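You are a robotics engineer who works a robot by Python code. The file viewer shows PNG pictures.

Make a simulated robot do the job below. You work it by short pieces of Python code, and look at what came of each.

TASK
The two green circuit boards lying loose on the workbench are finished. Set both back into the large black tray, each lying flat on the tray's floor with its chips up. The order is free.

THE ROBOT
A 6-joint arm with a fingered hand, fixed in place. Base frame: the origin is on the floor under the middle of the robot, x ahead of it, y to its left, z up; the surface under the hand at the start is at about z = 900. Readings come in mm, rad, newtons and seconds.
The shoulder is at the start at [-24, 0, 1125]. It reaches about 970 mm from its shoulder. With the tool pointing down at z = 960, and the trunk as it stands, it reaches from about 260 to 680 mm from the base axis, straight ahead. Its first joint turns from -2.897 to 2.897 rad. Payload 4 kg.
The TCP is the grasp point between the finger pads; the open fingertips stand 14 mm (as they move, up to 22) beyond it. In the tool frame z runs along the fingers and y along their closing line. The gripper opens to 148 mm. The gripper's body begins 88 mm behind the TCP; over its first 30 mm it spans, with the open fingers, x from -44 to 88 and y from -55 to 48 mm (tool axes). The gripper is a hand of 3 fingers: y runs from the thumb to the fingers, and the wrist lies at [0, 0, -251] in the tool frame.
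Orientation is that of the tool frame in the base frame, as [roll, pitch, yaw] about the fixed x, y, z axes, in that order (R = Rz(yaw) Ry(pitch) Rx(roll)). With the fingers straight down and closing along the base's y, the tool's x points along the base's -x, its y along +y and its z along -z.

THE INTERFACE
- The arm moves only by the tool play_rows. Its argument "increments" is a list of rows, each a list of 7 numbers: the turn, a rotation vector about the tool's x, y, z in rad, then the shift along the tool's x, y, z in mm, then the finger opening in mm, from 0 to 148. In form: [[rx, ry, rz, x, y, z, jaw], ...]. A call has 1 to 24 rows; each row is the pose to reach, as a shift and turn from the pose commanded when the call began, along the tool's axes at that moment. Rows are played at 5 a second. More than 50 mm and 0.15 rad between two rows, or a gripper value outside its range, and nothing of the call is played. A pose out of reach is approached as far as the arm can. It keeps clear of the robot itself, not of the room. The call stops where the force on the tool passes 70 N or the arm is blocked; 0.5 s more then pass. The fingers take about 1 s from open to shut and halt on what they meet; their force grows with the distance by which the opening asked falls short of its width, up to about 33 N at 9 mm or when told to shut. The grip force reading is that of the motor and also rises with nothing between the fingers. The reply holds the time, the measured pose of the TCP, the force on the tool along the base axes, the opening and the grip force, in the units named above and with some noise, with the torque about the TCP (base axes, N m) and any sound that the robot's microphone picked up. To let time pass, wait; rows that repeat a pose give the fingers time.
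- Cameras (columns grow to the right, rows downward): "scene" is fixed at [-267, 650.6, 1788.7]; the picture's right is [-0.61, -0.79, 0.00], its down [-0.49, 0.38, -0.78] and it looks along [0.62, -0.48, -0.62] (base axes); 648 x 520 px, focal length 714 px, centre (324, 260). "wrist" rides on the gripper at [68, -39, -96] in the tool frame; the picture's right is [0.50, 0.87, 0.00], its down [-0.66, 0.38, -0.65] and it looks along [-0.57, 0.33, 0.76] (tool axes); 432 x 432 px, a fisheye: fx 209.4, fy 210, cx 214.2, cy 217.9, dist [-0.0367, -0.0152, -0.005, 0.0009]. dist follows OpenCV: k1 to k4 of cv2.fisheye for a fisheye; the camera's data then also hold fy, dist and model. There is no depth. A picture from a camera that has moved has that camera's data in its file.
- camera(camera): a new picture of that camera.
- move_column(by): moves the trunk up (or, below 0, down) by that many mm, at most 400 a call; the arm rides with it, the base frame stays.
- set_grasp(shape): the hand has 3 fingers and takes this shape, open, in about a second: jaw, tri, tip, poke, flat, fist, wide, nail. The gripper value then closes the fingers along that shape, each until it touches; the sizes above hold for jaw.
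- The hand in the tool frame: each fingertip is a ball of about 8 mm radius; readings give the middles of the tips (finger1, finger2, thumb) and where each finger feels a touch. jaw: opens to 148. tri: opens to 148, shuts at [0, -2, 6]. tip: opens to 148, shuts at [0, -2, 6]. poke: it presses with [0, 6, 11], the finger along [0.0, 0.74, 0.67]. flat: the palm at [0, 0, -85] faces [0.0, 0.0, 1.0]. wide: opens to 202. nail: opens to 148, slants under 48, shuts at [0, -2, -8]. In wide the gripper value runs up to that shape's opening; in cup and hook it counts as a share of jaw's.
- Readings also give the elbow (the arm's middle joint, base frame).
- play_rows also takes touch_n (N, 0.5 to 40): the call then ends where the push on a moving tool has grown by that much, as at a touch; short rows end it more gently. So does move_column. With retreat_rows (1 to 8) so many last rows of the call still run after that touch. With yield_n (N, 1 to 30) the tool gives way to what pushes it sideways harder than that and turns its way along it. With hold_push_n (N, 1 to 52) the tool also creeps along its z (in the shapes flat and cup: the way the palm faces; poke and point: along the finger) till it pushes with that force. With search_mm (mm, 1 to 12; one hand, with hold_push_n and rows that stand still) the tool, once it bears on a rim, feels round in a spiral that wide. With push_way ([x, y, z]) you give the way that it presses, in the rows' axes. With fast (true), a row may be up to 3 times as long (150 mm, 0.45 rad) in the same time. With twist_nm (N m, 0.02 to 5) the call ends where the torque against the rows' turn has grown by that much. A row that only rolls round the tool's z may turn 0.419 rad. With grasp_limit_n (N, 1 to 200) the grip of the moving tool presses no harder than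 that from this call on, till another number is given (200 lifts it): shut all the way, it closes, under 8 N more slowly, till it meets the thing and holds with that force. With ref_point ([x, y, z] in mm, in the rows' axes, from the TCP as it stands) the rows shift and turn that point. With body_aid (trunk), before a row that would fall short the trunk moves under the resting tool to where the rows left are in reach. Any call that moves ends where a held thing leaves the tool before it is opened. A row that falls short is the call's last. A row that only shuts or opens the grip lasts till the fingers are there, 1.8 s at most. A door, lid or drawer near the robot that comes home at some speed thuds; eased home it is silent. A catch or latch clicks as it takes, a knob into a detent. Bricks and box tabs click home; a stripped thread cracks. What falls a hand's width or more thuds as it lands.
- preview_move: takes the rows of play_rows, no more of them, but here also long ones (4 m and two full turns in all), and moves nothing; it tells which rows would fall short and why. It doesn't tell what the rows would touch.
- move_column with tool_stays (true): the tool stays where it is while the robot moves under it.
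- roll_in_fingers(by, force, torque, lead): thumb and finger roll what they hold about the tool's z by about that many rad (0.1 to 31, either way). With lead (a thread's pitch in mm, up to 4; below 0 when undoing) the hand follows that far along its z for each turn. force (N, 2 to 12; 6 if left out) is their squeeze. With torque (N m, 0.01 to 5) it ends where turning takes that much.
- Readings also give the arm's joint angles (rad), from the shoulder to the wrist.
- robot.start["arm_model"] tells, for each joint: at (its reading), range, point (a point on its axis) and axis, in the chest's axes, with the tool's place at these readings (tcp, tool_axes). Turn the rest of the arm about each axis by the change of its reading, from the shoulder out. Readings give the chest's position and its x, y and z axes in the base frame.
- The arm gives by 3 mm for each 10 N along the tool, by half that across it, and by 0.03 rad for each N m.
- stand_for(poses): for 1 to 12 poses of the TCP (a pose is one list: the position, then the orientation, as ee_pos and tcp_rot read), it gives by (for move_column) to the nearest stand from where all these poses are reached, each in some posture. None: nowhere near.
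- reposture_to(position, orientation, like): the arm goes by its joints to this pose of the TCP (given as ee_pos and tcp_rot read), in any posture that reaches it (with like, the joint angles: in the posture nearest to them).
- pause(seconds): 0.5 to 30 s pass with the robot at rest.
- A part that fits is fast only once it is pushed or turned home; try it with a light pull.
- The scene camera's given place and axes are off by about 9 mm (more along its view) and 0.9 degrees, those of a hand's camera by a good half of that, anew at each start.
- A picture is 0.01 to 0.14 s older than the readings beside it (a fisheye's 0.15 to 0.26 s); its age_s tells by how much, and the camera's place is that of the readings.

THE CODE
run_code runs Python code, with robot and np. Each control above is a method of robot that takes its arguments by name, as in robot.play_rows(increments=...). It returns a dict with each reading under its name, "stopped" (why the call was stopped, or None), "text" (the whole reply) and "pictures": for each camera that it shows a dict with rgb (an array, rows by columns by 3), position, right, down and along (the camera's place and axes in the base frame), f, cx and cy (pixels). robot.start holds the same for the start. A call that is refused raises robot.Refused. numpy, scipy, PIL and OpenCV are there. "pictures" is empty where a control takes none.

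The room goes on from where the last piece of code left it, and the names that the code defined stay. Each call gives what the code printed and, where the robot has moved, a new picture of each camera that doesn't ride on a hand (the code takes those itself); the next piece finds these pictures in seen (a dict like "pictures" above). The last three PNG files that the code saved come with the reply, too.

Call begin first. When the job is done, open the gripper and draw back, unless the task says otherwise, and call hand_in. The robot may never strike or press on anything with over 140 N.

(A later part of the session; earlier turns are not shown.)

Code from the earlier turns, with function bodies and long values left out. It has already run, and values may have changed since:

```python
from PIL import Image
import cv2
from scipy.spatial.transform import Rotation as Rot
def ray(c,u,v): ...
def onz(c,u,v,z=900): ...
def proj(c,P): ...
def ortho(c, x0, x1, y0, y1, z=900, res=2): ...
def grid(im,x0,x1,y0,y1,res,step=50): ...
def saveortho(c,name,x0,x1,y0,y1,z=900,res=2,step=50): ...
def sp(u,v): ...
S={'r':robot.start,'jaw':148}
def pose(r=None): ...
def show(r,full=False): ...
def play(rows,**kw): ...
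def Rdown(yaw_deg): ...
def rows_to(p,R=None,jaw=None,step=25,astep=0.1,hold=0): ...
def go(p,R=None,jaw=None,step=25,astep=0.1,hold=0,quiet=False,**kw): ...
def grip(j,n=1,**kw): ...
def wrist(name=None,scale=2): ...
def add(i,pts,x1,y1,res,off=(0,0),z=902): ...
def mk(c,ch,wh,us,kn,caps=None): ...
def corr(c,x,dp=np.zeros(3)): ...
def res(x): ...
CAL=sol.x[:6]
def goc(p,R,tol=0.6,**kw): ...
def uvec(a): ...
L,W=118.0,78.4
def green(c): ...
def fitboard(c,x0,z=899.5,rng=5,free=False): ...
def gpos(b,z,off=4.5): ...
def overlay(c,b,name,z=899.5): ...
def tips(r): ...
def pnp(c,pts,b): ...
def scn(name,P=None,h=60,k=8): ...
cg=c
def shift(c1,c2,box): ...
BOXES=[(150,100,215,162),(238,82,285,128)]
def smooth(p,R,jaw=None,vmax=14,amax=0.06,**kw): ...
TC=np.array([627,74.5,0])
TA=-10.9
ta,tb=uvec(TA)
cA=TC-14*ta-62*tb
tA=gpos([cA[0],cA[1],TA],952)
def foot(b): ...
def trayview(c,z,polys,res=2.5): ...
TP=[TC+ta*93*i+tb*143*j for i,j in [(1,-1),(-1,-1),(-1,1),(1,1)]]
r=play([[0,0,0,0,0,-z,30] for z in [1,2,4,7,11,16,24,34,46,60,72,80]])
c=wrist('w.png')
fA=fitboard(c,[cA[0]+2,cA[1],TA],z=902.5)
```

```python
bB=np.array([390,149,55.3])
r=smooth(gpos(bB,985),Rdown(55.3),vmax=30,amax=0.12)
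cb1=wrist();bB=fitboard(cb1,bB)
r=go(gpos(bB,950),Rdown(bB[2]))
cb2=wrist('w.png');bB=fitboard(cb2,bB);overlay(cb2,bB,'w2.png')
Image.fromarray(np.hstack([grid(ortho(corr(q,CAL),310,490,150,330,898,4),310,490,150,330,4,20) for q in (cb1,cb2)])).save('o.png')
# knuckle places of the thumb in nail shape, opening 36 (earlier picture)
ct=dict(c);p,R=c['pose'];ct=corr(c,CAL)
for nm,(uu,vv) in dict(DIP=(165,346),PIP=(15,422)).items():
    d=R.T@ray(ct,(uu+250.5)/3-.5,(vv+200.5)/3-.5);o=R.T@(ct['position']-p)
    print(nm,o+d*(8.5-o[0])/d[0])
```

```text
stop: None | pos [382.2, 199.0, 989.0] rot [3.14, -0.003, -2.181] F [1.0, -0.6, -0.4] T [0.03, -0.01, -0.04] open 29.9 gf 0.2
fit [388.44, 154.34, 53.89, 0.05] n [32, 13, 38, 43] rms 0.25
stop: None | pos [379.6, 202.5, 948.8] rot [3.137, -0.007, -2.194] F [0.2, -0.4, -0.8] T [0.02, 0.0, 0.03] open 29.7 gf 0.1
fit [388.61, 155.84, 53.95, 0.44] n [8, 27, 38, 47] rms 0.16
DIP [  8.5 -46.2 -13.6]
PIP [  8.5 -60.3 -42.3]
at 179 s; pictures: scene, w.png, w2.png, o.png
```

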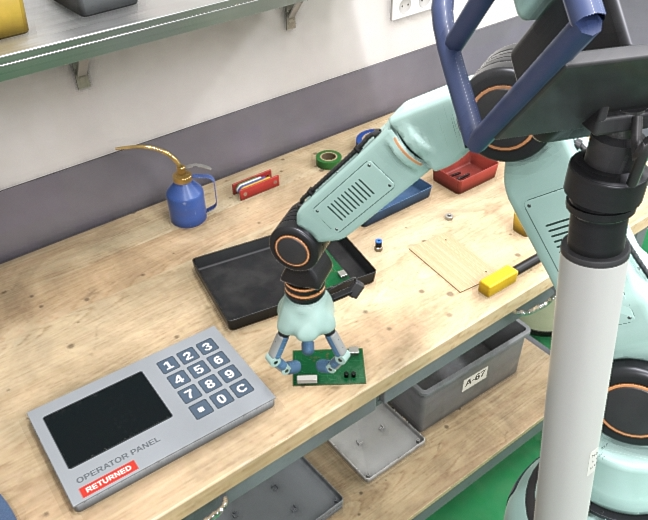

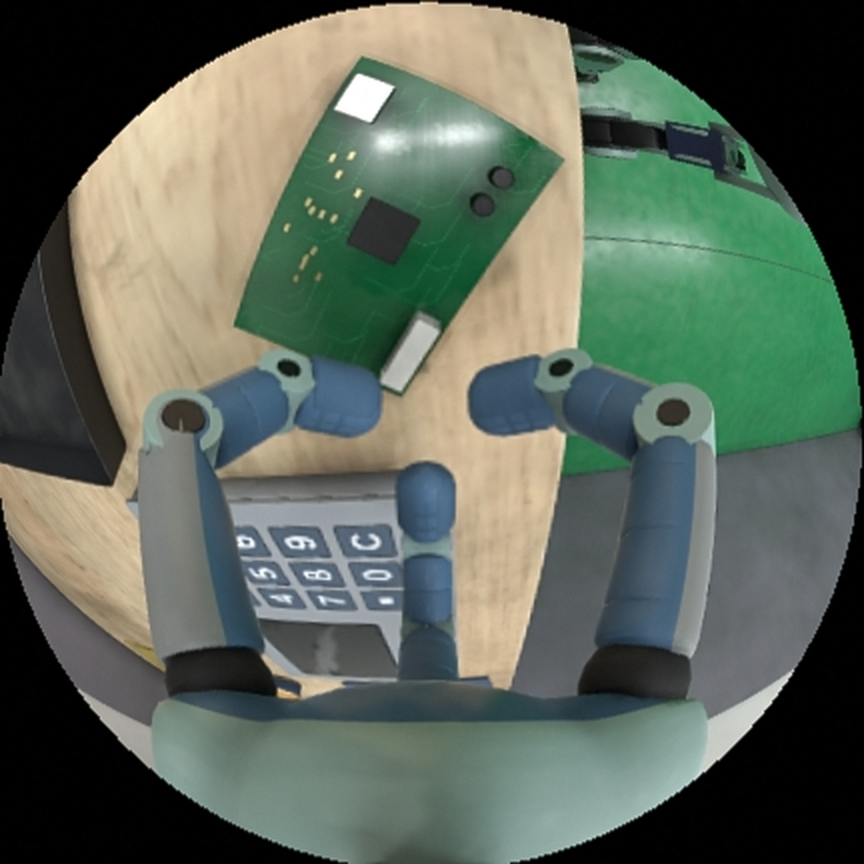

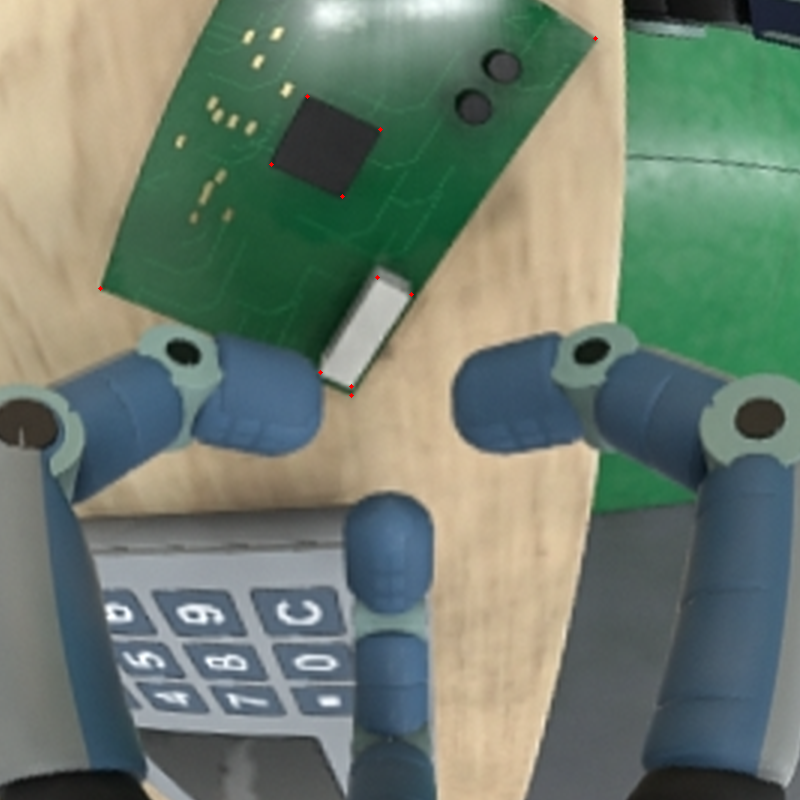

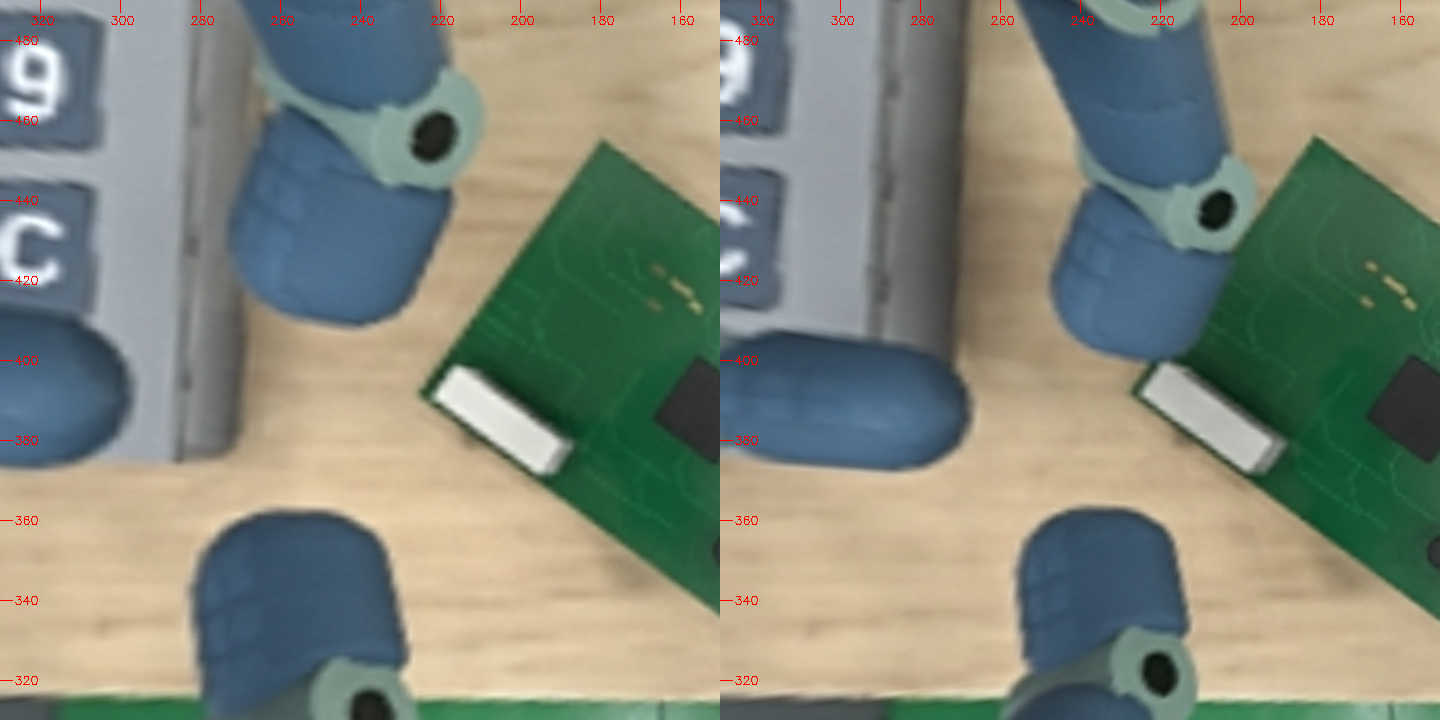

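```python
r=go(gpos(bB,922),Rdown(bB[2]),step=5,touch_n=3)
c=wrist();bB2=fitboard(c,bB);print(gpos(bB2,0)[:2]-pose()[0][:2])
if np.linalg.norm(bB2[:2]-bB[:2])<3 and not r['stopped']:
    bB=bB2
    r=go(gpos(bB,910),Rdown(bB[2]),step=2,touch_n=3)
    c=wrist();bB=fitboard(c,bB);print(gpos(bB,0)[:2]-pose()[0][:2])
    r=go(gpos(bB,897.5),Rdown(bB[2]),step=1,touch_n=2.5);tips(r)
c=wrist();bB=fitboard(c,bB);print(gpos(bB,0)[:2]-pose()[0][:2]);overlay(c,bB,'w.png');_=scn('s.png')
```

```text
stop: None | pos [382.1, 205.2, 922.2] rot [-3.137, 0.003, -2.204] F [0.0, -0.1, -0.3] T [0.0, 0.01, 0.0] open 29.7 gf 0.0
fit [389.29, 155.04, 53.9, 0.48] n [4, 36, 38, 48] rms 0.23
[-0.5 -1. ]
stop: None | pos [381.3, 203.0, 909.3] rot [3.135, 0.002, -2.204] F [0.1, -0.5, 0.0] T [0.0, 0.03, -0.01] open 29.7 gf 0.1
fit [388.52, 155.82, 54.07, 0.04] n [1, 36, 33, 47] rms 0.17
[-0.6  1.9]
stop: stopped in row 12: the force on the tool changed by as much as was asked; the commanded pose now lies on the row's line, as far along as the tool got | pos [380.5, 206.0, 900.9] rot [-3.138, 0.003, -2.198] F [0.5, 0.6, 0.6] T [-0.01, -0.01, 0.0] open 29.7 gf 0.1
['fingertips: [[20.5, 11.2, -7.8], [-18.3, 11.1, -8.4], [0.2, -23.1, -8.4]]', 'touch: [-, -, [0.5, -23.8, -0.6]]']
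fit [388.77, 157.59, 54.23, -0.11] n [6, 36, 24, 48] rms 0.36
[0.3 0.7]
at 187 s; pictures: scene, w.png, s.png
```

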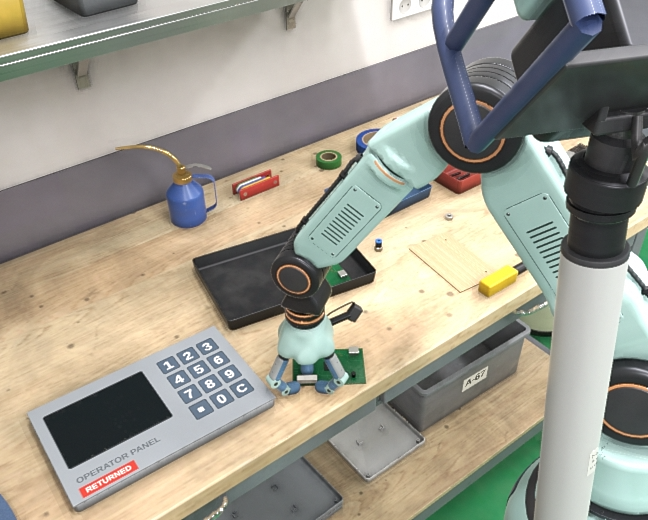

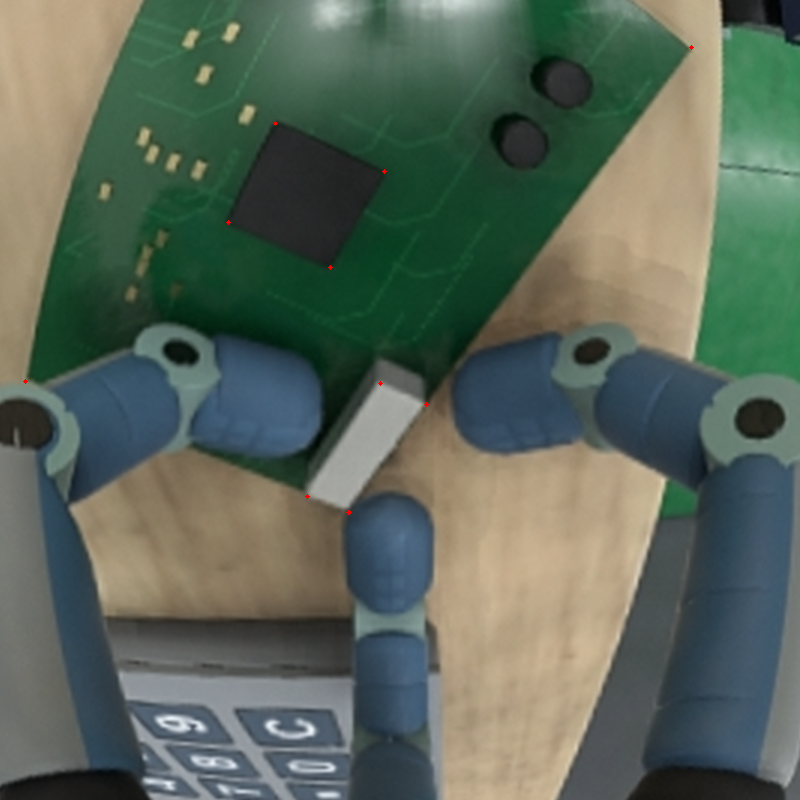

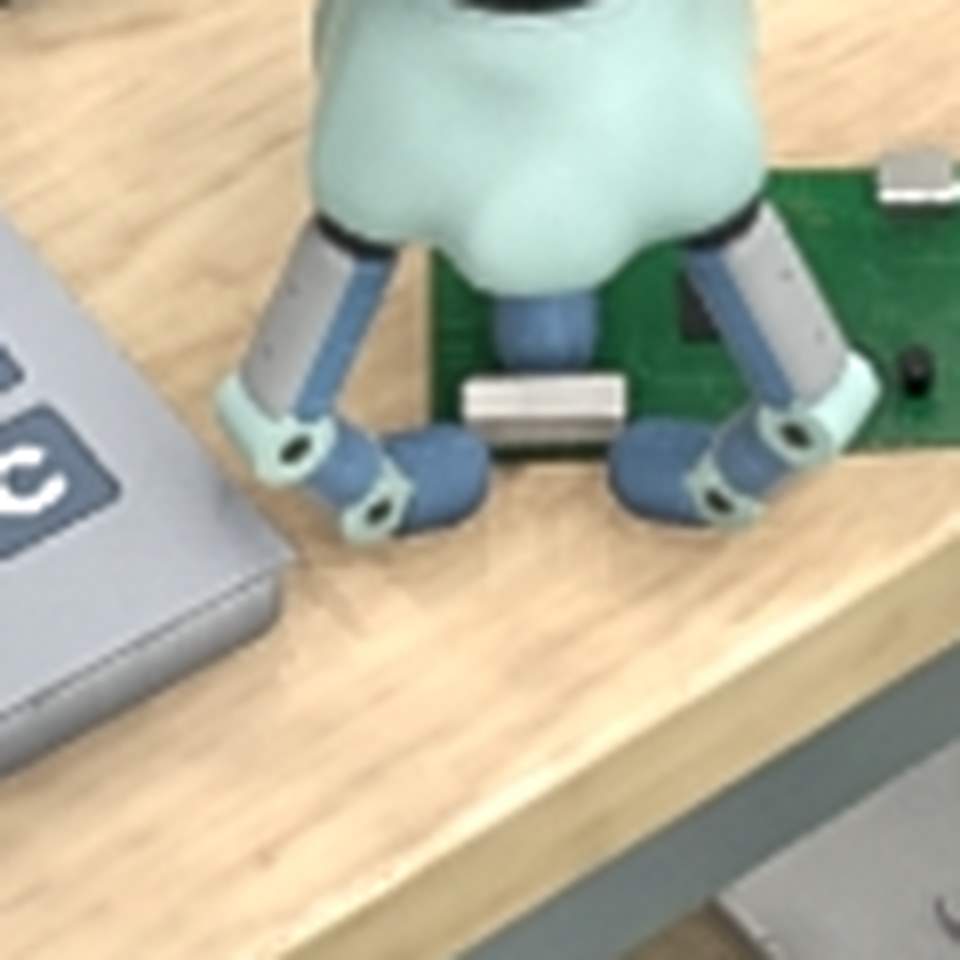

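```python
r=play([[0,0,0,0,0,0,0]]*8,grasp_limit_n=7,hold_push_n=3);show(r);tips(r)
c=wrist();bB=fitboard(c,bB);overlay(c,bB,'w0.png')
r=play([[0,0,0,0,0,-z,0] for z in [1,2,4,6,8,10,12,12,12]]);show(r);tips(r)
cg=wrist();overlay(cg,bB,'w.png',z=899.5+11);_=scn('s.png')
r=robot.pause(seconds=3);S['r']=r;tips(r)
c=wrist();print([shift(cg,c,bx) for bx in BOXES])
```

```text
stop: None | pos [380.4, 206.0, 900.4] rot [-3.14, 0.003, -2.198] F [1.1, -1.5, 2.8] T [0.0, -0.01, 0.04] open 12.8 gf 7.2
['mean force: [0.1, -0.64, 2.75]', 'fingertips: [[4.2, 7.3, -8.2], [-8.7, 4.8, -11.6], [-0.5, -19.0, -9.2]]', 'touch: [[2.3, 1.7, -0.5], -, [-0.3, -14.3, -7.7]]']
fit [390.33, 156.76, 53.22, -0.14] n [4, 35, 35, 47] rms 0.29
stop: None | pos [381.4, 204.9, 911.8] rot [-3.14, 0.005, -2.198] F [0.5, 0.6, -0.2] T [0.0, 0.01, 0.03] open 11.1 gf 6.7
['mean force: [0.2, -0.03, -0.44]', 'fingertips: [[4.7, 4.6, -9.0], [-8.7, 4.8, -11.6], [0.2, -17.7, -9.2]]', 'touch: [[1.9, 2.2, -5.9], -, [-0.1, -10.5, -7.9]]']
['mean force: [0.18, 0.18, -0.31]', 'fingertips: [[4.7, 4.6, -9.0], [-9.2, 4.7, -9.9], [0.2, -17.7, -9.2]]', 'touch: [[0.1, 2.5, -6.7], -, [0.4, -11.2, -8.3]]']
[([1.600000023841858, 0.05000000074505806], 0.97), ([0.6399999856948853, 1.5399999618530273], 0.88)]
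at 196 s; pictures: scene, w0.png, w.png, s.png
```

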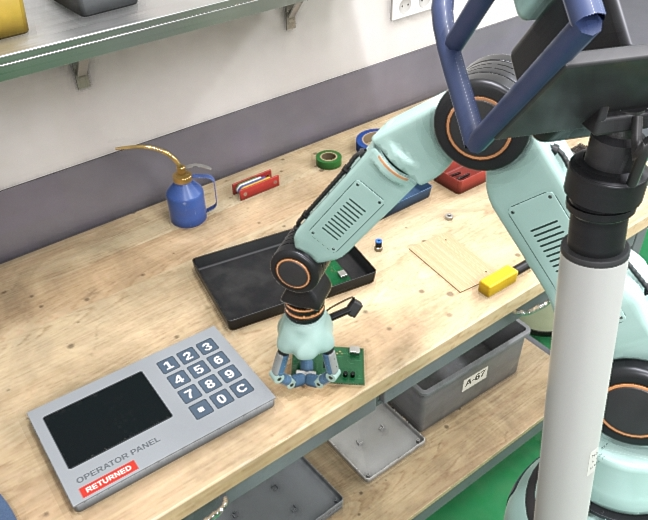

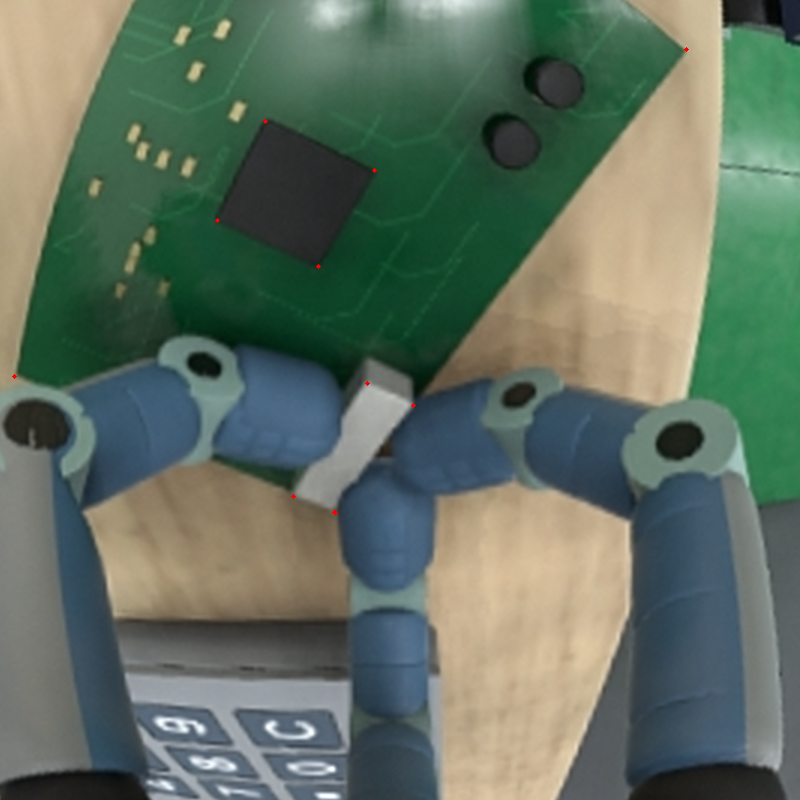

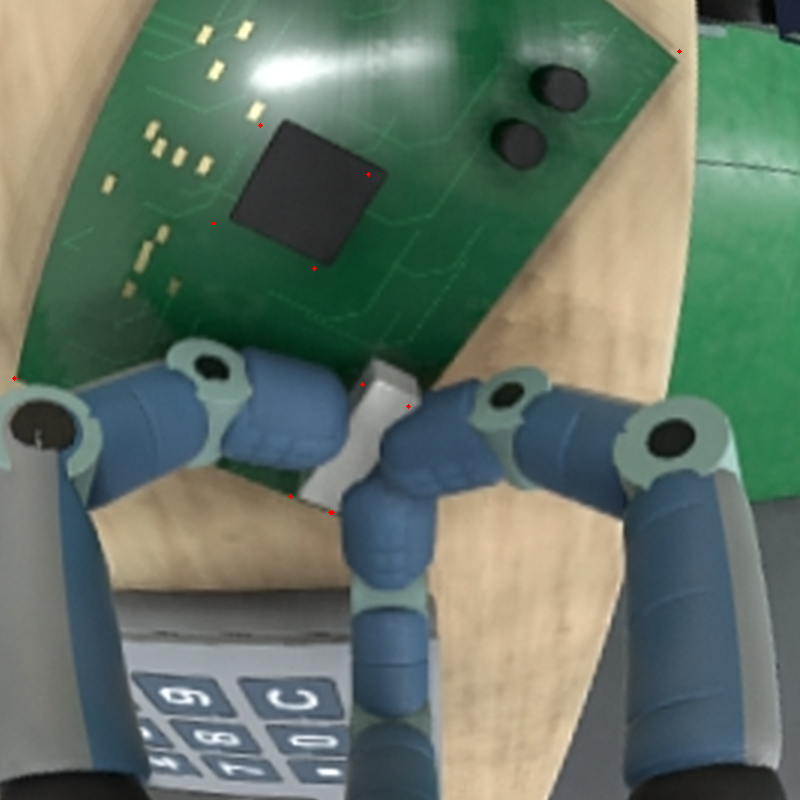

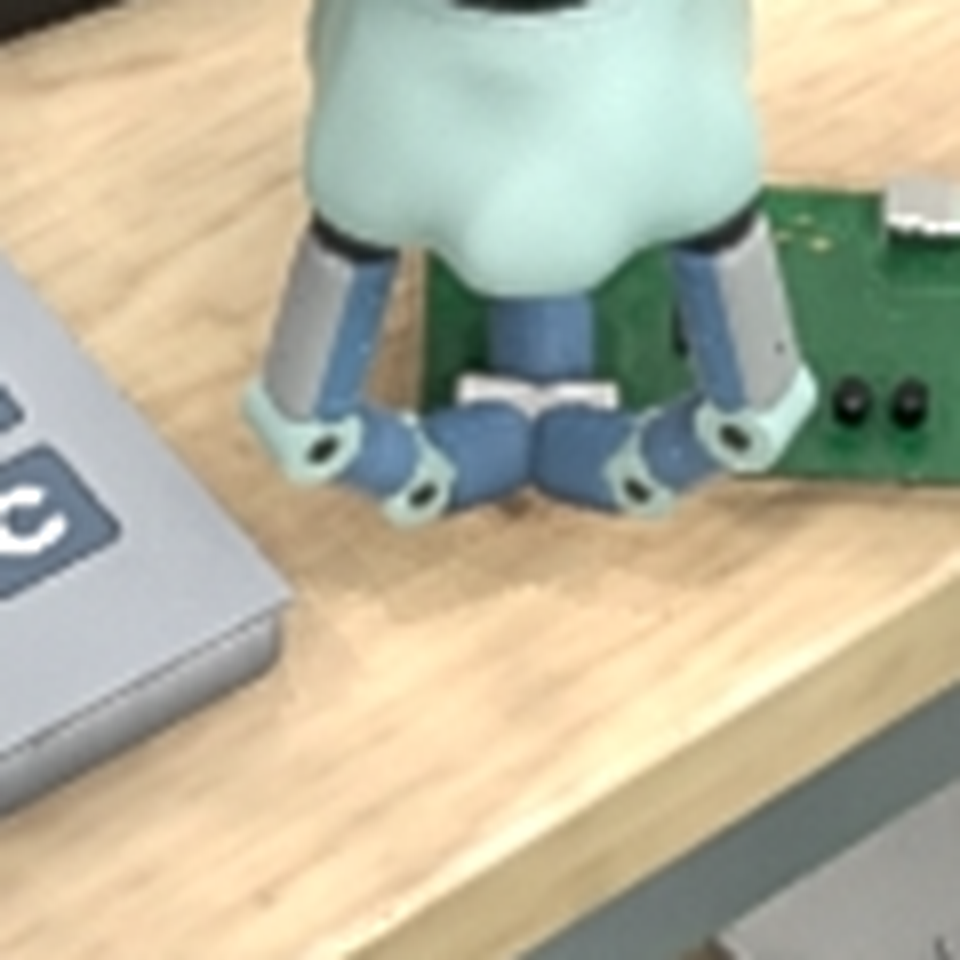

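```python
cprev=c
for i in range(3):
    r=robot.pause(seconds=2);S['r']=r;tips(r)
    c=wrist();print([shift(cprev,c,bx) for bx in BOXES]);cprev=c
overlay(c,bB,'w.png',z=899.5+11)
Image.fromarray(c['rgb']).resize((1296,1296),Image.LANCZOS).save('w2.png')
```

```text
['mean force: [0.05, 0.04, -0.4]', 'fingertips: [[4.7, 4.6, -9.0], [-9.2, 4.7, -9.9], [0.2, -17.7, -9.2]]', 'touch: [[0.3, 2.3, -7.0], -, [0.0, -11.4, -8.8]]']
[([0.019999999552965164, 0.009999999776482582], 1.0), ([-0.019999999552965164, 0.029999999329447746], 1.0)]
['mean force: [0.08, 0.11, -0.51]', 'fingertips: [[2.9, 4.6, -8.0], [-10.0, 5.3, -10.0], [0.2, -17.7, -9.2]]', 'touch: [[-0.9, 3.3, -6.0], -, [-1.0, -10.1, -7.7]]']
[([0.8500000238418579, -0.009999999776482582], 0.99), ([0.4099999964237213, 0.9200000166893005], 0.92)]
['mean force: [-0.28, -0.06, -0.33]', 'fingertips: [[2.9, 4.6, -8.0], [-10.0, 5.3, -10.0], [0.2, -17.7, -9.2]]', 'touch: [[0.0, 3.0, -6.5], -, [-1.2, -10.6, -7.8]]']
[([0.05000000074505806, -0.0], 1.0), ([0.019999999552965164, 0.05000000074505806], 1.0)]
at 204 s; pictures: scene, w.png, w2.png
```

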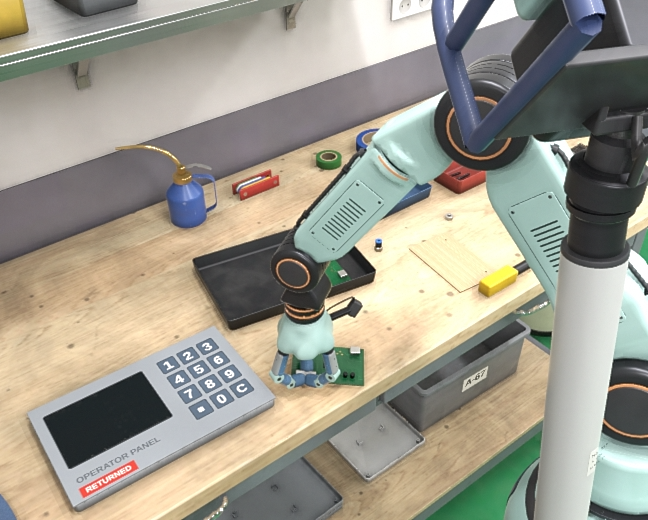

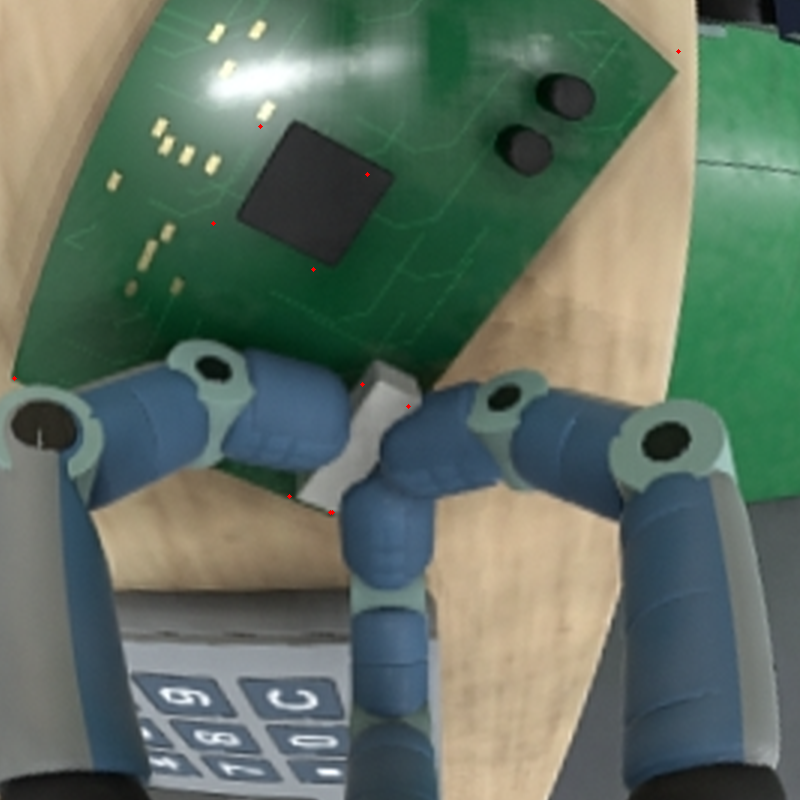

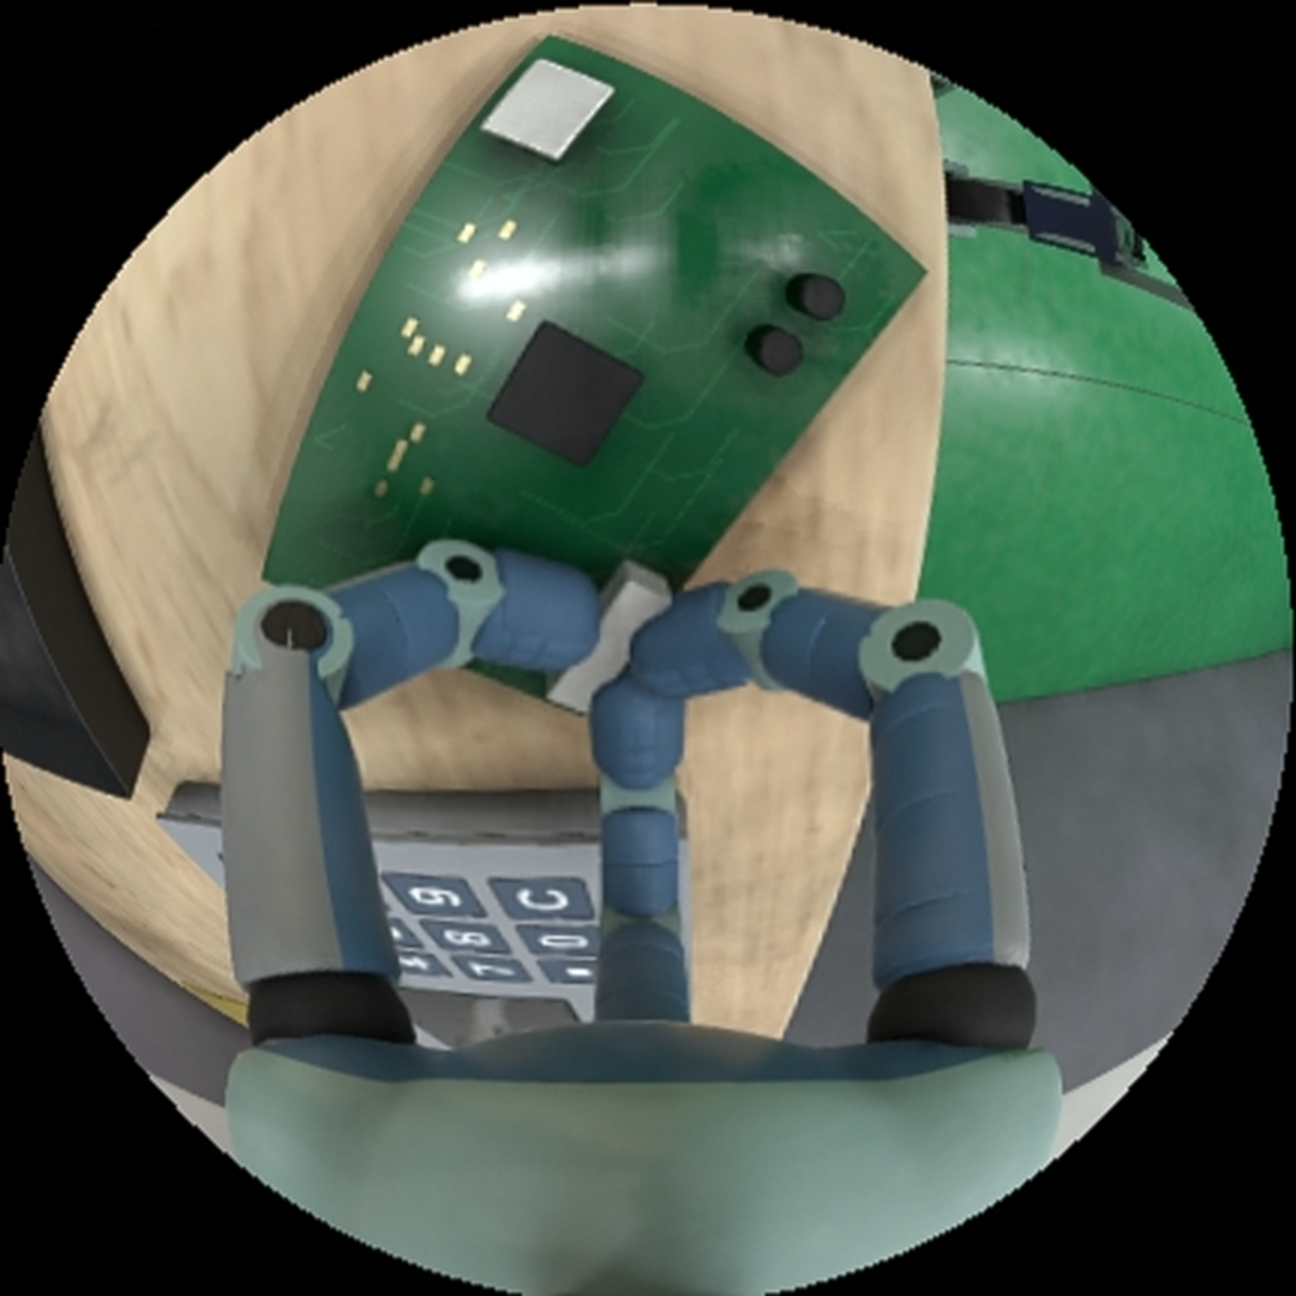

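```python
x=pnp(c,dict(c0=(13,379),c1=(549-250,33-200),c2=(678,71),ch0=(237,216),ch1=(294,120),ch2=(395,177),ch3=(335,266),cap0=(528,152),cap1=(571,97),wh0=(298,497)),bB)
p,R=pose()
r=go([p[0],p[1],898],R,step=0.8,touch_n=2.5);tips(r)
r=play([[0,0,0,0,0,z,j] for z,j in [(0,8),(0,12),(0,15),(0,18),(-0.3,22),(-0.6,26),(-1,30),(-2,34),(-4,34),(-6,34)]]);show(r);tips(r)
c=wrist();bB=fitboard(c,bB);print(gpos(bB,0)[:2]-pose()[0][:2]);overlay(c,bB,'w.png')
```

```text
pnp [386.5 157.9 907.3  -2.2  -5.4  50.5] rms 0.4 corner z [914.2, 903.5, 900.4, 911.2]
stop: stopped in row 16: the force on the tool changed by as much as was asked; the commanded pose now lies on the row's line, as far along as the tool got | pos [380.2, 205.9, 901.4] rot [-3.14, 0.003, -2.198] F [-0.5, -0.2, 0.5] T [-0.01, 0.04, 0.0] open 10.0 gf 6.7
['fingertips: [[2.8, 6.2, -8.1], [-10.0, 5.3, -10.0], [0.2, -17.7, -9.2]]', 'touch: [[-0.6, 1.5, -5.4], -, [0.1, -11.6, -8.6]]']
stop: None | pos [381.7, 206.5, 906.4] rot [-3.14, 0.003, -2.198] F [0.0, 0.0, -0.1] T [0.0, 0.0, 0.0] open 33.4 gf 0.0
['fingertips: [[22.1, 12.6, -7.6], [-20.8, 11.9, -7.8], [0.1, -24.9, -8.6]]']
fit [385.78, 155.48, 50.42, 0.05] n [4, 36, 31, 48] rms 0.24
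[-0.6 -1.5]
at 211 s; pictures: scene, w.png
```

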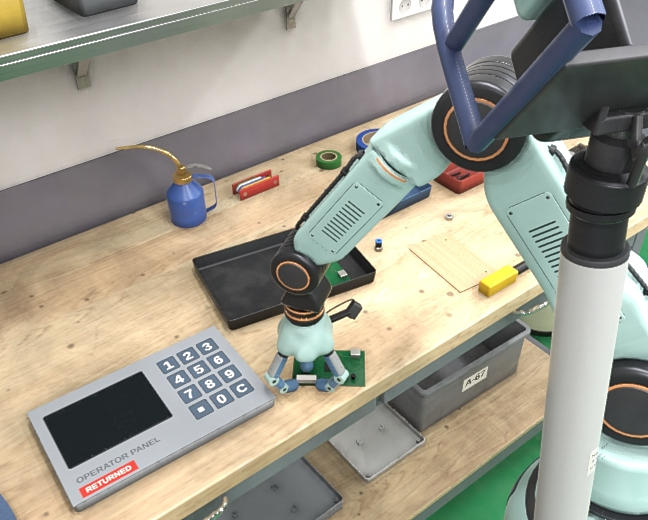

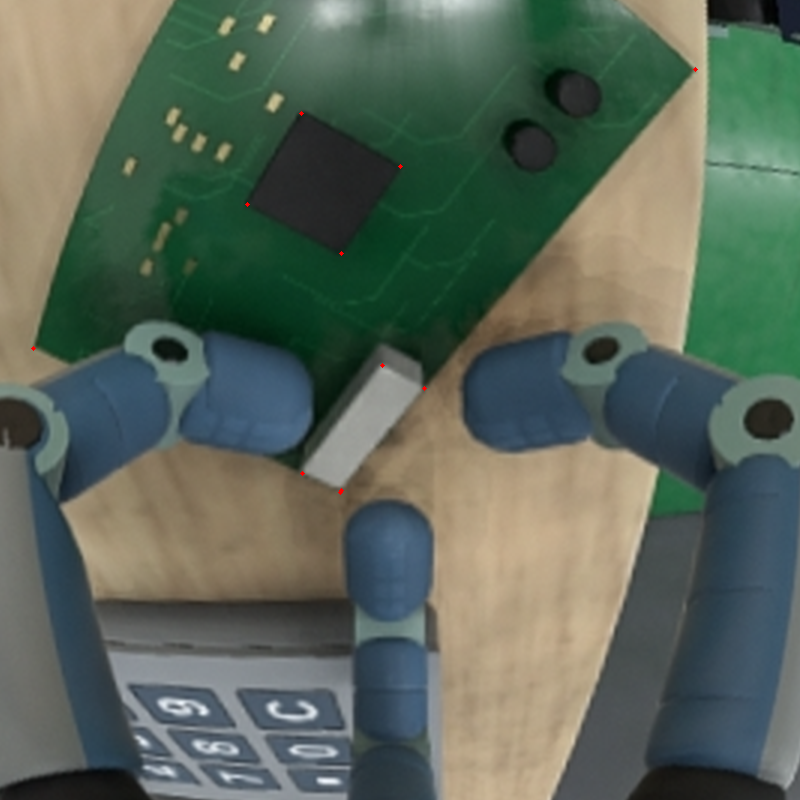

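```python
def gpos2(b,z,du=-3,off=5.5):
    u,v=uvec(b[2]);return gpos(b,z,off)+du*u
r=go(gpos2(bB,908),Rdown(bB[2]),jaw=35,step=1.5,astep=0.02,hold=1)
c=wrist();bB=fitboard(c,bB);print(gpos2(bB,0)[:2]-pose()[0][:2])
r=go(gpos2(bB,897.5),Rdown(bB[2]),step=1,touch_n=2.5);tips(r)
c=wrist();bB=fitboard(c,bB);u,v=uvec(bB[2]);e=pose()[0]-gpos2(bB,0);print('hand off by u,v',e@u,e@v)
r=play([[0,0,0,0,0,0,0]]*8,grasp_limit_n=7,hold_push_n=3);show(r);tips(r)
c=wrist();bB=fitboard(c,bB);overlay(c,bB,'w0.png')
r=play([[0,0,0,0,0,-z,0] for z in [1,2,4,6,8,10,12,14,16,16,16]]);show(r);tips(r)
cg=wrist()
for i in range(3):
    r=robot.pause(seconds=2);S['r']=r;tips(r)
    c=wrist();print([shift(cg,c,bx) for bx in BOXES])
overlay(c,bB,'w.png',z=899.5+15);_=scn('s.png')
```

```text
stop: None | pos [377.6, 202.9, 908.5] rot [-3.141, -0.006, -2.258] F [-0.2, -0.1, -0.5] T [0.01, -0.01, -0.02] open 35.3 gf 0.0
fit [386.44, 155.86, 50.4, 0.46] n [3, 31, 36, 47] rms 0.15
[1.5 0.8]
stop: stopped in row 12: the force on the tool changed by as much as was asked; the commanded pose now lies on the row's line, as far along as the tool got | pos [379.0, 203.2, 901.2] rot [-3.14, 0.004, -2.257] F [-0.8, -0.3, 0.5] T [-0.03, -0.07, 0.0] open 35.4 gf 0.0
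['fingertips: [[22.3, 13.5, -8.4], [-22.2, 12.8, -7.8], [-0.2, -25.1, -8.0]]', 'touch: [-, -, [0.0, -25.3, -1.2]]']
fit [386.38, 157.47, 50.43, -0.06] n [14, 36, 28, 45] rms 0.21
hand off by u,v -1.6417691428300811 -1.3127648629930069
stop: None | pos [379.1, 203.1, 900.7] rot [-3.141, 0.004, -2.257] F [0.8, 0.4, 0.8] T [0.0, -0.02, -0.03] open 15.7 gf 7.3
['mean force: [0.33, 0.43, 2.41]', 'fingertips: [[13.2, 7.8, -10.9], [-5.0, 5.5, -9.2], [0.1, -17.5, -8.3]]', 'touch: [-, [-3.5, -1.1, -4.9], [0.2, -11.3, -8.0]]']
fit [384.37, 153.32, 51.17, -0.02] n [3, 35, 31, 48] rms 0.34
stop: None | pos [378.3, 203.6, 915.3] rot [-3.141, 0.004, -2.257] F [-0.3, -0.3, 0.1] T [0.01, -0.02, 0.0] open 13.6 gf 7.3
['mean force: [-0.18, -0.35, -0.46]', 'fingertips: [[12.0, 6.8, -12.1], [-4.4, 5.9, -8.8], [0.2, -16.1, -9.0]]', 'touch: [-, [-3.2, -0.4, -5.5], [0.2, -10.1, -7.7]]']
['mean force: [0.01, -0.16, -0.35]', 'fingertips: [[12.0, 6.8, -12.1], [-4.4, 5.9, -8.8], [0.2, -16.1, -9.0]]', 'touch: [-, [-3.6, 0.5, -4.1], [0.4, -10.3, -8.1]]']
[([0.019999999552965164, 0.019999999552965164], 1.0), ([-0.019999999552965164, -0.029999999329447746], 1.0)]
['mean force: [0.1, 0.1, -0.33]', 'fingertips: [[12.0, 6.8, -12.1], [-4.4, 5.9, -8.8], [0.2, -16.1, -9.0]]', 'touch: [-, [-4.0, 0.5, -5.4], [-0.1, -9.5, -7.9]]']
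[([0.019999999552965164, 0.019999999552965164], 1.0), ([-0.029999999329447746, -0.019999999552965164], 1.0)]
['mean force: [-0.04, -0.14, -0.42]', 'fingertips: [[12.0, 6.8, -12.1], [-4.4, 5.9, -8.8], [0.2, -16.1, -9.0]]', 'touch: [-, [-2.9, 0.1, -4.5], [0.6, -9.4, -8.2]]']
[([0.009999999776482582, -0.019999999552965164], 1.0), ([-0.029999999329447746, -0.029999999329447746], 1.0)]
at 230 s; pictures: scene, w0.png, w.png, s.png
```

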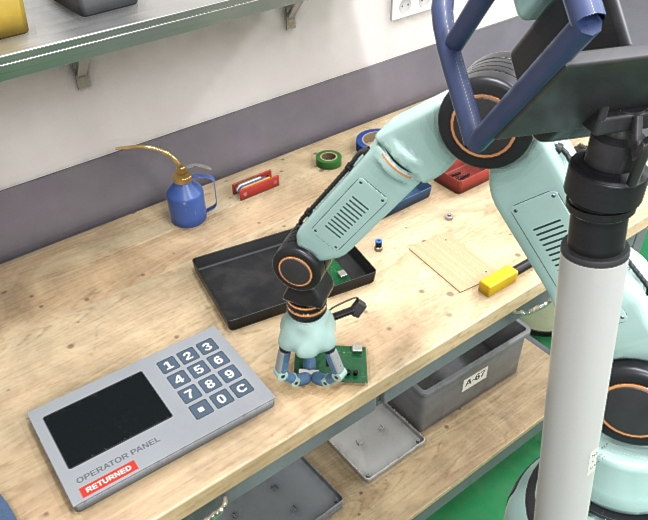

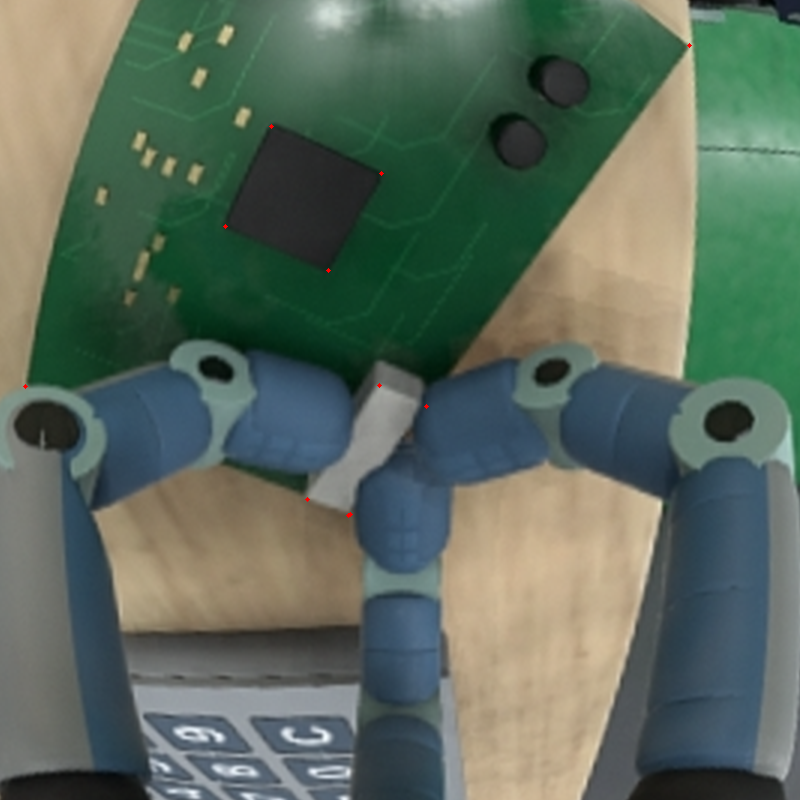

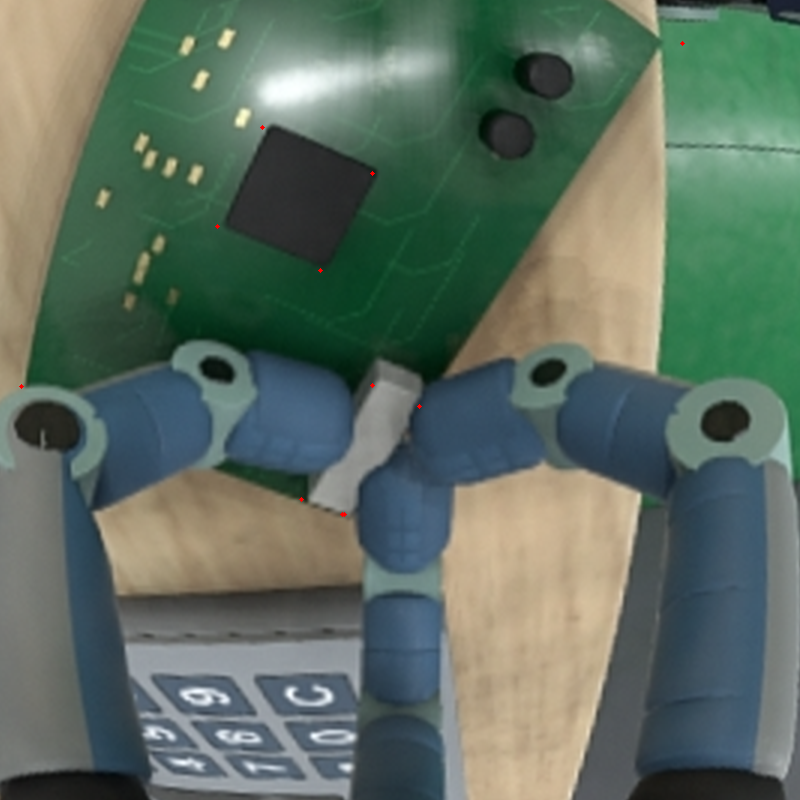

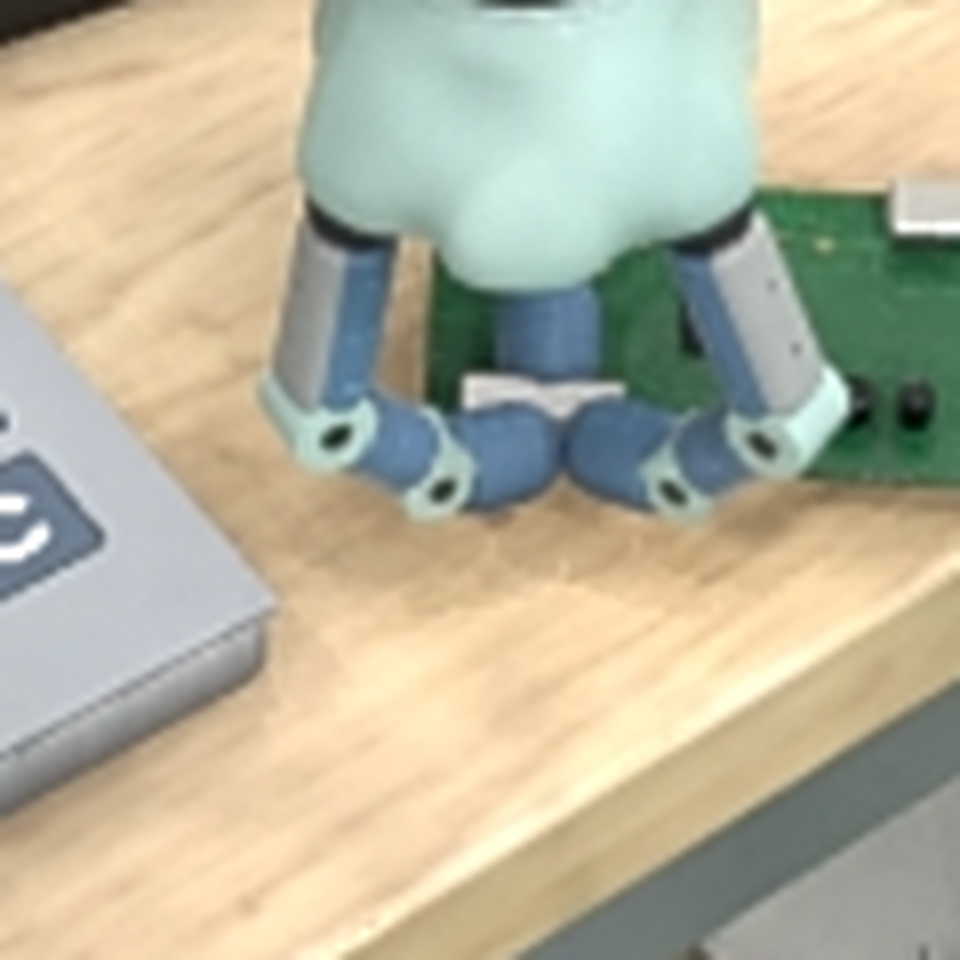

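```python
x=pnp(c,dict(c2=(661,41),ch0=(225,224),ch1=(272,124),ch2=(378,171),ch3=(328,268),cap0=(511,135),cap1=(549,76),wh0=(309,501),c0=(27,391)),bB)
p,R=pose()
Rb=Rot.from_euler('xyz',x[3:],degrees=True).as_matrix()
relp=R.T@(x[:3]-p);relR=R.T@Rb;print(relp)
r=smooth([p[0],p[1],925],R,vmax=4)
r=smooth([415,165,955],Rdown(40),vmax=8,amax=0.04)
c=wrist('w.png');print([shift(cg,c,bx) for bx in BOXES]);tips(r)
```

```text
pnp [383.8 154.4 910.3   1.1  -5.   51.7] rms 0.36 corner z [914.5, 904.6, 906.0, 916.0]
[ 34.5 -35.4   4.8]
stop: None | pos [378.3, 202.6, 924.9] rot [-3.141, 0.004, -2.257] F [0.0, 0.2, -0.9] T [-0.04, -0.01, -0.01] open 13.6 gf 7.2
stop: None | pos [415.3, 165.8, 956.5] rot [-3.141, -0.001, -2.447] F [0.2, 0.8, -0.5] T [0.04, -0.01, 0.01] open 13.6 gf 7.6
[([0.3100000023841858, 0.6299999952316284], 0.98), ([-0.4699999988079071, -1.0099999904632568], 0.87)]
['fingertips: [[12.0, 6.8, -12.1], [-4.4, 5.9, -8.8], [0.2, -16.1, -9.0]]', 'touch: [-, [-3.4, -0.1, -4.8], [0.6, -10.0, -7.9]]']
at 234 s; pictures: scene, w.png
```

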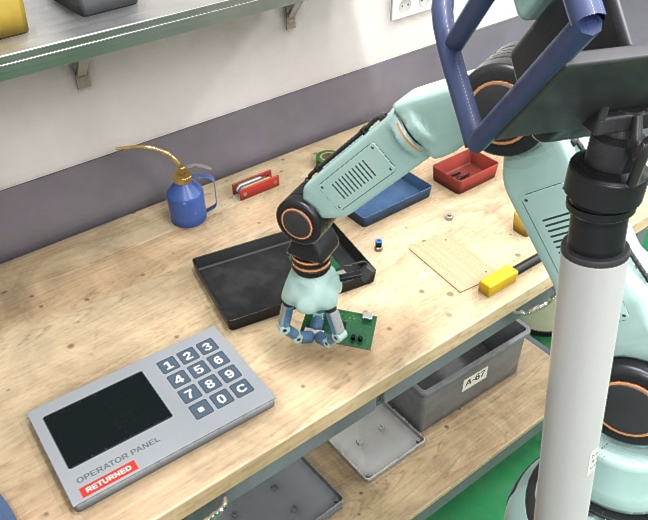

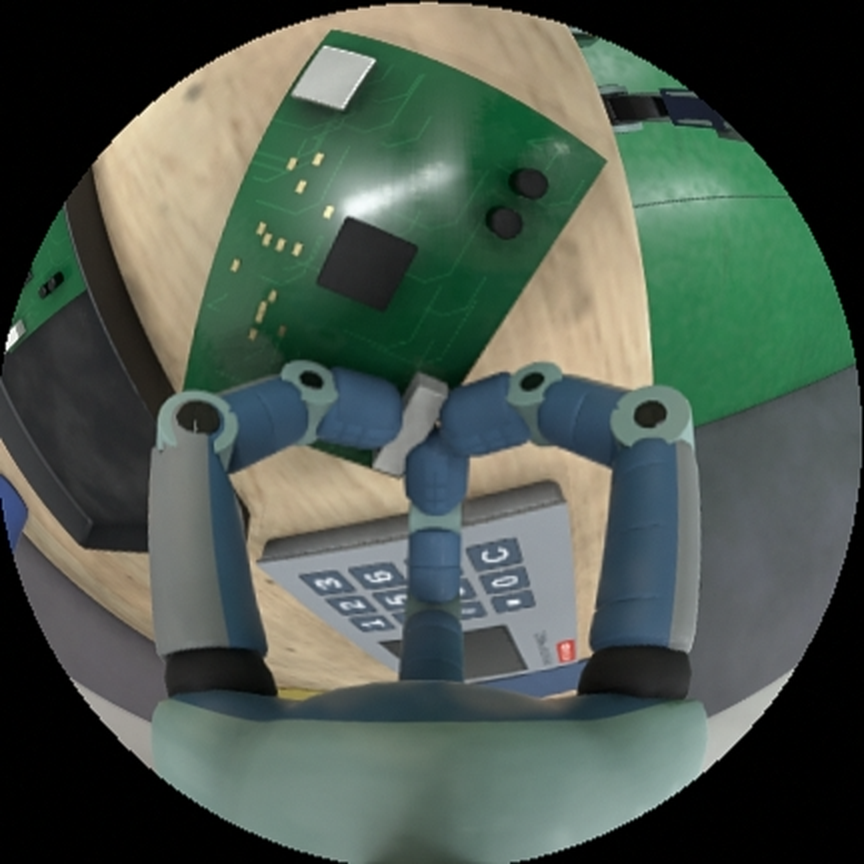

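```python
cB=TC-12*ta+48*tb
RB=Rdown(TA-1)
tB=cB-RB@np.array([relp[0],relp[1],0]);tB[2]=956;print(tB)
r=smooth(tB,RB,vmax=15,amax=0.06)
c=wrist('w.png');print([shift(cg,c,bx) for bx in BOXES]);tips(r)
Image.fromarray(trayview(c,902,[foot([cB[0],cB[1],TA]),foot(fA),TP])).save('o.png')
```

```text
[665.4 151.5 956. ]
stop: None | pos [666.5, 149.9, 955.9] rot [3.135, 0.0, 2.937] F [-0.4, -0.2, -0.6] T [0.02, -0.06, 0.01] open 13.6 gf 6.7
[([0.10999999940395355, -1.3600000143051147], 0.66), ([-1.4199999570846558, -0.03999999910593033], 0.76)]
['fingertips: [[12.0, 6.8, -12.1], [-4.4, 5.9, -8.8], [0.2, -16.1, -9.0]]', 'touch: [-, [-2.4, -0.1, -4.8], [0.1, -9.0, -8.0]]']
at 240 s; pictures: scene, w.png, o.png
```

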